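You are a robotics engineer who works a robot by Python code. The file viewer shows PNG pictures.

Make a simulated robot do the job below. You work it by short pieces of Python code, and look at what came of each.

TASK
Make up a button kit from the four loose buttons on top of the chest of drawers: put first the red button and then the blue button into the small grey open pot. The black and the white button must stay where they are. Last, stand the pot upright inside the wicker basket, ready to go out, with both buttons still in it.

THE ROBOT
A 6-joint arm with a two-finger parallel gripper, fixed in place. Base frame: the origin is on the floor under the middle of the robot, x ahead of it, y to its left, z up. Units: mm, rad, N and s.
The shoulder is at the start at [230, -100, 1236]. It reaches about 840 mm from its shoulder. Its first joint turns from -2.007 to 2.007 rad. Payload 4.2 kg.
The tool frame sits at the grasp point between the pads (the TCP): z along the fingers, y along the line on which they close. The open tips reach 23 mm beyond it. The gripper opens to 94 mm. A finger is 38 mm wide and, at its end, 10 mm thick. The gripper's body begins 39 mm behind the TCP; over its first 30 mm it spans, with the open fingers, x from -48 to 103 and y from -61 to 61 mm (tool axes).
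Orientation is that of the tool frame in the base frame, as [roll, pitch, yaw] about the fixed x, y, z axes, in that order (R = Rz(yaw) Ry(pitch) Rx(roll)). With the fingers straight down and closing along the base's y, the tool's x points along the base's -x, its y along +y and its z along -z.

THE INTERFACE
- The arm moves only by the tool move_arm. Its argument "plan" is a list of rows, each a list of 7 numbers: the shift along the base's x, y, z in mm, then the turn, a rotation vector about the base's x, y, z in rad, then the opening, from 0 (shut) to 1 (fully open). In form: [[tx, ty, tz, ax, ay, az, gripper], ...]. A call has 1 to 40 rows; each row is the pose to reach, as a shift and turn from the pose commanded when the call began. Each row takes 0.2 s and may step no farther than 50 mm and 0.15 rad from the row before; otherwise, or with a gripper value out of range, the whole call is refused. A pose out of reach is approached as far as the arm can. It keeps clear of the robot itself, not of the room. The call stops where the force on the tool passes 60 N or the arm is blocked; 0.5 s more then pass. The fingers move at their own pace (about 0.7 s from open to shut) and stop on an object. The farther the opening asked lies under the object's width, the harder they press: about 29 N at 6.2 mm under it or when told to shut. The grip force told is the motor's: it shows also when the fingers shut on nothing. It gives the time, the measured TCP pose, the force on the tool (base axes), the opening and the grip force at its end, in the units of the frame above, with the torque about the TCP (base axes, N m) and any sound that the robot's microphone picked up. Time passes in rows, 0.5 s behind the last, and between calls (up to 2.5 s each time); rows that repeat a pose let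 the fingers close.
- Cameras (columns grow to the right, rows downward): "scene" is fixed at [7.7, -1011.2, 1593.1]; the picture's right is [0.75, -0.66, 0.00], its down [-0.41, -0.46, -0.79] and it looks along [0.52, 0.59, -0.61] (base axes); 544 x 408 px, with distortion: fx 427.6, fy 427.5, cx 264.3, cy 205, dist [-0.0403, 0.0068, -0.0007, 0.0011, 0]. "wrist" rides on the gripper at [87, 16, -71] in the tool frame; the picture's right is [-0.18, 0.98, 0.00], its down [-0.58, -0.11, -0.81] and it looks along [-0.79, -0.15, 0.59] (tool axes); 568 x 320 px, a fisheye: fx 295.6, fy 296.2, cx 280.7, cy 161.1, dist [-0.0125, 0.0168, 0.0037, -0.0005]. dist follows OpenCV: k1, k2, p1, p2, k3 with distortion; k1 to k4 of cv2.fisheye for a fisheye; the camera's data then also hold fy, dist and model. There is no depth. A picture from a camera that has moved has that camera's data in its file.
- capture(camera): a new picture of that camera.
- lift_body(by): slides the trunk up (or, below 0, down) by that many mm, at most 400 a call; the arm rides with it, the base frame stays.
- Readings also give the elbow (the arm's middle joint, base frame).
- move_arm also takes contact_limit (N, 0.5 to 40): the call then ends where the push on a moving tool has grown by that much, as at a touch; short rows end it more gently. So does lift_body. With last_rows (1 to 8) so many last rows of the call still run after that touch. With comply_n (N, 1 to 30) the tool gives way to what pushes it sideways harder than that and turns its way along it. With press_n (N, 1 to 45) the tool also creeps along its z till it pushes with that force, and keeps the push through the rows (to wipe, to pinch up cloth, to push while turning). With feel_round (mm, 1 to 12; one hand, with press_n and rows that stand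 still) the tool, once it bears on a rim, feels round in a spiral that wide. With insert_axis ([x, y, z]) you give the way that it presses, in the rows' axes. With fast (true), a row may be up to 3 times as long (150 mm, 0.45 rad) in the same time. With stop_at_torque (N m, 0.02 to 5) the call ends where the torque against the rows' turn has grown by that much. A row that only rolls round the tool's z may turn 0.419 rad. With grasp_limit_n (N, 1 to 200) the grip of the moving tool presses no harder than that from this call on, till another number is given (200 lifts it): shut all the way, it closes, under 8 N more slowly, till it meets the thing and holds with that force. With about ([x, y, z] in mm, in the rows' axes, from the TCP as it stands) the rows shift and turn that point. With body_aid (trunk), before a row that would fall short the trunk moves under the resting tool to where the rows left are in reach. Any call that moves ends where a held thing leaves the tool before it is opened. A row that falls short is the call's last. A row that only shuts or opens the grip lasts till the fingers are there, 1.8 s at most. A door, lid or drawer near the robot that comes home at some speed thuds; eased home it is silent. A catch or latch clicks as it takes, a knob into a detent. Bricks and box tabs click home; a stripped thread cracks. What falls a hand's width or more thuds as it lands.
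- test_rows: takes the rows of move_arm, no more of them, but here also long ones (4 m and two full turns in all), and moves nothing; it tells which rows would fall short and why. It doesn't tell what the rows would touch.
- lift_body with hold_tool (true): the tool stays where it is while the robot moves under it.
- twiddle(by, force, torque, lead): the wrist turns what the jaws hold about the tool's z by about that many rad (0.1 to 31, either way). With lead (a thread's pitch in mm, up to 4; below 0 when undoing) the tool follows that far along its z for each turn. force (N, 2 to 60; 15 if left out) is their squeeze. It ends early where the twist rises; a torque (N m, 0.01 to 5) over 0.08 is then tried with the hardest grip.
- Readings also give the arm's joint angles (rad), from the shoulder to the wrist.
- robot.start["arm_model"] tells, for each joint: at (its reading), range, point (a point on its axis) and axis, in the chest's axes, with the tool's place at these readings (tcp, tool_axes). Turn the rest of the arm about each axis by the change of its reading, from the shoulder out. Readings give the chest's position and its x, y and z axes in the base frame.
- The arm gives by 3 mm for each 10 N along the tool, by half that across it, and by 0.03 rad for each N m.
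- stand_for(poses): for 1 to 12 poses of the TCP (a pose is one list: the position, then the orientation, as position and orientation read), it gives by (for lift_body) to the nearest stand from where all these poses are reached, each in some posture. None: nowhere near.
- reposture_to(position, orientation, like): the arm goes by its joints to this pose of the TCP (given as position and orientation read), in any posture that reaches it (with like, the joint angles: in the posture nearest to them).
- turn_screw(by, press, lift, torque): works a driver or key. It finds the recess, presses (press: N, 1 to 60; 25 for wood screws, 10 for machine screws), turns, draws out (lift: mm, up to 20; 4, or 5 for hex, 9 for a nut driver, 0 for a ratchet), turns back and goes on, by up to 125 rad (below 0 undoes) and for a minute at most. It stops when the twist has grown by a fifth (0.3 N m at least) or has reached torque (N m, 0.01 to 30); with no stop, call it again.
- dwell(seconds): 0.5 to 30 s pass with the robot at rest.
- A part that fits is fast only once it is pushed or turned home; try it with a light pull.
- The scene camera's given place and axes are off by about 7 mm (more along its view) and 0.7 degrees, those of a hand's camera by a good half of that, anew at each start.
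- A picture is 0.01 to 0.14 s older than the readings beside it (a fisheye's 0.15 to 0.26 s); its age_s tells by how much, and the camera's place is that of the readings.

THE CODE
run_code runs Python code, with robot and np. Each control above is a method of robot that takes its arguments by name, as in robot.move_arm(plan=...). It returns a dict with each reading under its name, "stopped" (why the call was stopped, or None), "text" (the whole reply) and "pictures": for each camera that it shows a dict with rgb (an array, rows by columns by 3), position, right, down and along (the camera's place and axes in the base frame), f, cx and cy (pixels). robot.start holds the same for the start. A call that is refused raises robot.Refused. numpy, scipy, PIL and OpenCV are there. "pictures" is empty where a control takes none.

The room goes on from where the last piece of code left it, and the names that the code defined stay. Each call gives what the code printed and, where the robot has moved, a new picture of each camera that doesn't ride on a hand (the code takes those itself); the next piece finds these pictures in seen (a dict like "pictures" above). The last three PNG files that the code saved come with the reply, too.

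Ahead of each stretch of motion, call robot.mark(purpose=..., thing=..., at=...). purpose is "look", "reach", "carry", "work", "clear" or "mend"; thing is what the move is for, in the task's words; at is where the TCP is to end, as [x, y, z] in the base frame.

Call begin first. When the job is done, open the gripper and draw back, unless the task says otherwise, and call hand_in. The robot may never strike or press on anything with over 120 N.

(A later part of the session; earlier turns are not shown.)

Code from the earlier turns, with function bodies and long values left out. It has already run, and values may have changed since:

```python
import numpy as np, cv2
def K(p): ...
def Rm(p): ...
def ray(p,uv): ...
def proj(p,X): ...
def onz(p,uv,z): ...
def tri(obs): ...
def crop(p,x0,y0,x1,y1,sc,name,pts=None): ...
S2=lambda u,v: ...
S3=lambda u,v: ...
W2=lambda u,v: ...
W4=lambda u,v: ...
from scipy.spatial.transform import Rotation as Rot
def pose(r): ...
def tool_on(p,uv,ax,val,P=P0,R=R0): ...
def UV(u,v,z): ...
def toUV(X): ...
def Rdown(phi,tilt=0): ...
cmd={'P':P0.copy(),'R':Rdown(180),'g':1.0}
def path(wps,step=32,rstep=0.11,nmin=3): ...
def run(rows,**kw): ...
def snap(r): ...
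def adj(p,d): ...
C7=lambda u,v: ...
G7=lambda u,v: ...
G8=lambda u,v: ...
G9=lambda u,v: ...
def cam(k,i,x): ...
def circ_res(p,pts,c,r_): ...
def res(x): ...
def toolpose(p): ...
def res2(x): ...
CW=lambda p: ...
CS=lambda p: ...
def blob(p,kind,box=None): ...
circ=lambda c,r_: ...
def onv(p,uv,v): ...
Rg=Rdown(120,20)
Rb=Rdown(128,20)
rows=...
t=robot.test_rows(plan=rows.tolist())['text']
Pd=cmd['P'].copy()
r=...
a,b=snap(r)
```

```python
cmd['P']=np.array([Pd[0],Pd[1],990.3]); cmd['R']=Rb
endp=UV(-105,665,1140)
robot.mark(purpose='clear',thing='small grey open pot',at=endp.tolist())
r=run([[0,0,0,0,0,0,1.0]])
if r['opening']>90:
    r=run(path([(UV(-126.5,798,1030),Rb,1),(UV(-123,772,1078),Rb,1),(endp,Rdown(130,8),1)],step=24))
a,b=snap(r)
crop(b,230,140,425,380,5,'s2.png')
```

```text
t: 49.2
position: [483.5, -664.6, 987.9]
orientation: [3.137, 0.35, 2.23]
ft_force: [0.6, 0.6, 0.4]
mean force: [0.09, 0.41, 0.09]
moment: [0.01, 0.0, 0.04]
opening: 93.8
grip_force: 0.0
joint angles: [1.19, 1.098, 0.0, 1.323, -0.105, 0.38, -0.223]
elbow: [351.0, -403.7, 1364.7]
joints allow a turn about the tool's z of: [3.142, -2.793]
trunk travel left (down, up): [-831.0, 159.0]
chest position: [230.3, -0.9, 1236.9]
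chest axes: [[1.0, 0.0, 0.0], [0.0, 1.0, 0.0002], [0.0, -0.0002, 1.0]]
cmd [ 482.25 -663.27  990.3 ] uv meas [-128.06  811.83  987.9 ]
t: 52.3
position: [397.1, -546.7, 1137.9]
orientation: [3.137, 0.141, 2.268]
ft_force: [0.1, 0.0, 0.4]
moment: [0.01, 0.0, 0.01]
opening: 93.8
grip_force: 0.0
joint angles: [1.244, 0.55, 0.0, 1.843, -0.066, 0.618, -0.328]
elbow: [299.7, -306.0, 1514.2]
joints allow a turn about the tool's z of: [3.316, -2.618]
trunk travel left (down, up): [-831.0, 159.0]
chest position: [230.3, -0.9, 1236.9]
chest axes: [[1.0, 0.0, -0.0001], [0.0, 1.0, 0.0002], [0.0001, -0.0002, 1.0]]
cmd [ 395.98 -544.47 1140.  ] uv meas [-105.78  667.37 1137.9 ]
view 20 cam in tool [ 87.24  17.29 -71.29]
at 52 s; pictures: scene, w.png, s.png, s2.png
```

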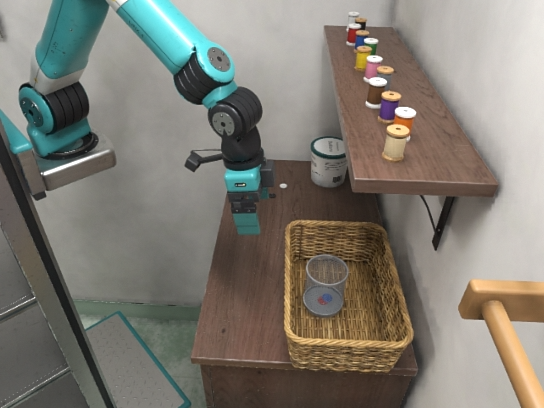

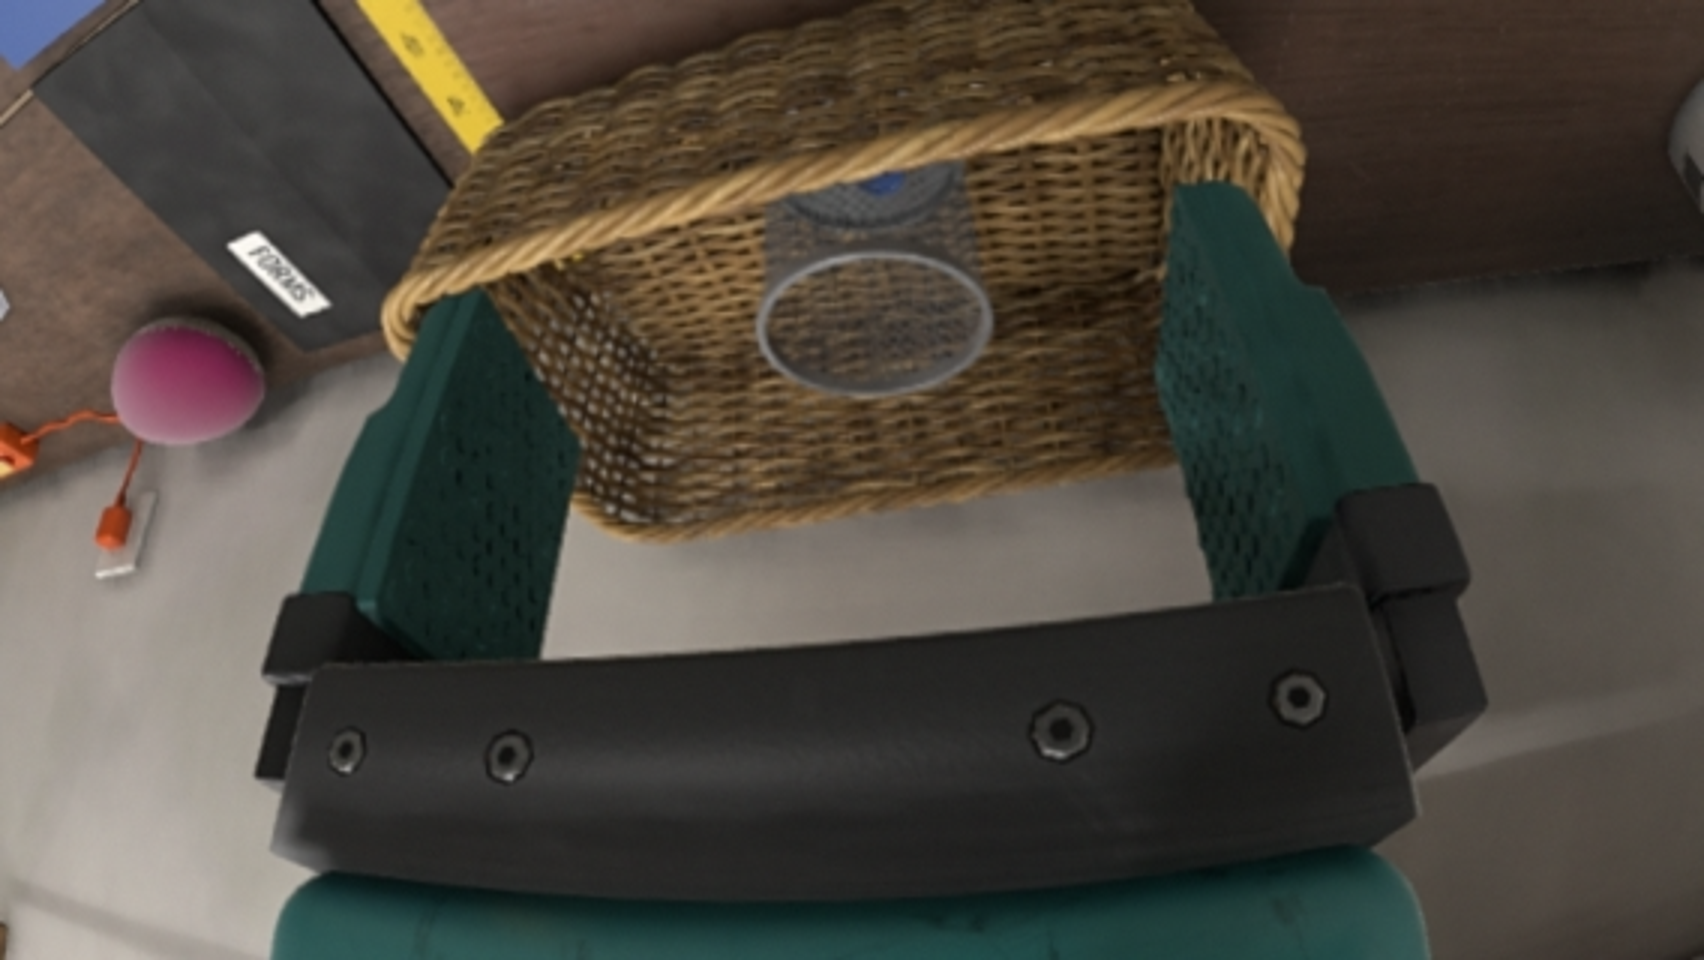

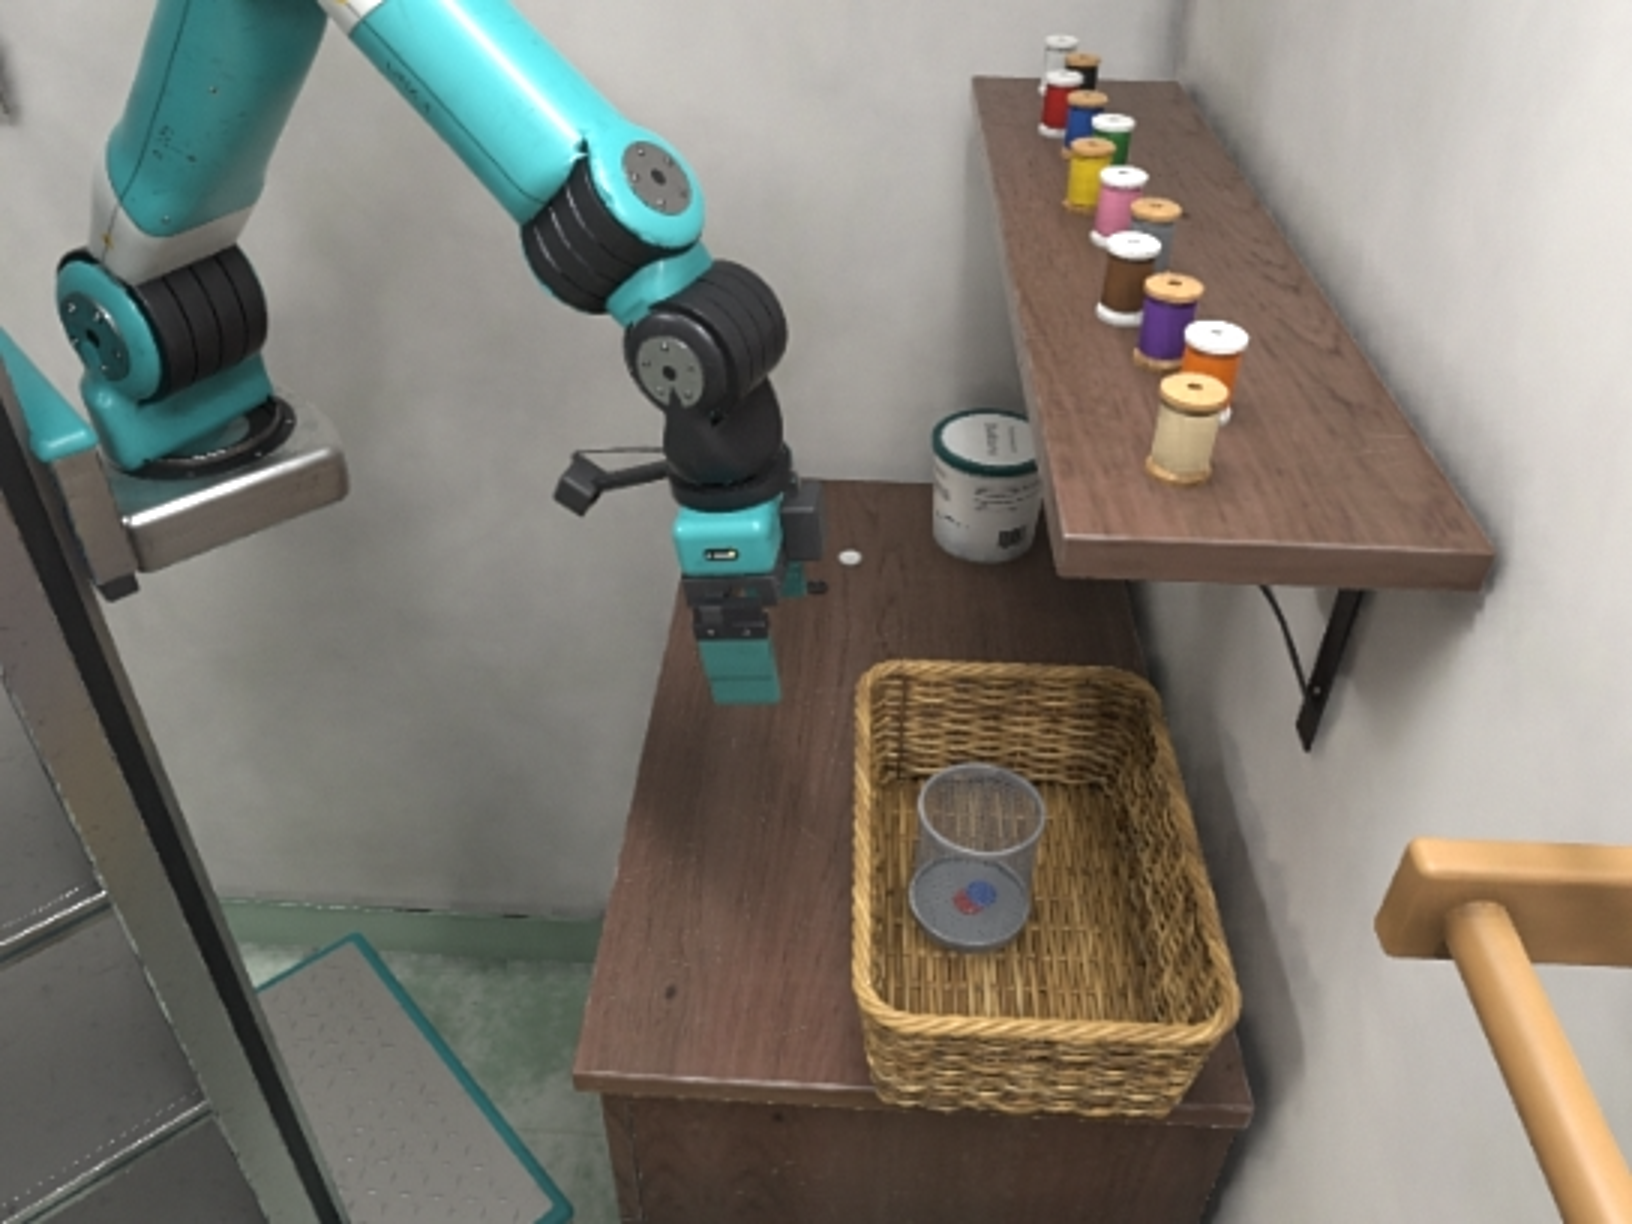

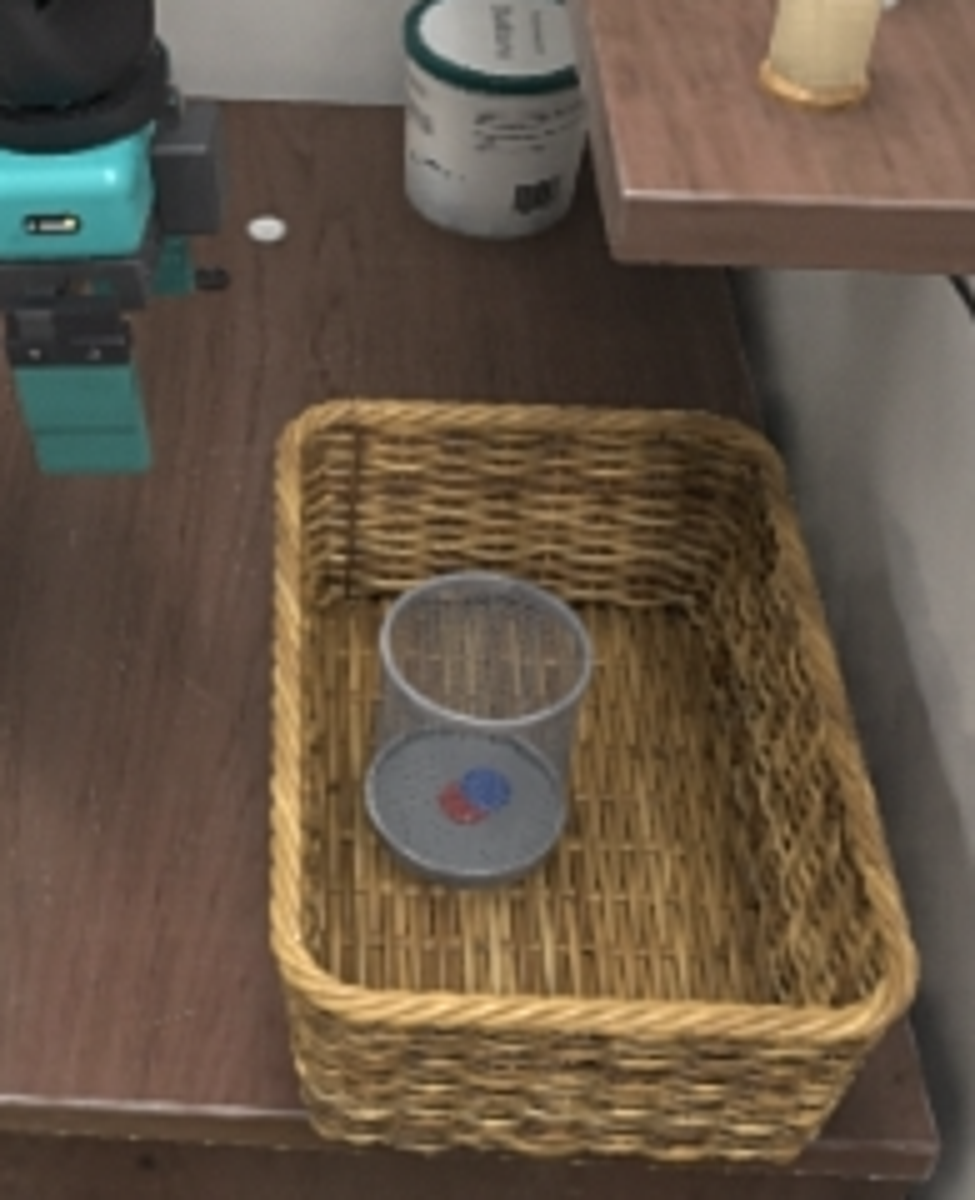

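Request:
hand_in()

```text
Handed in.
```

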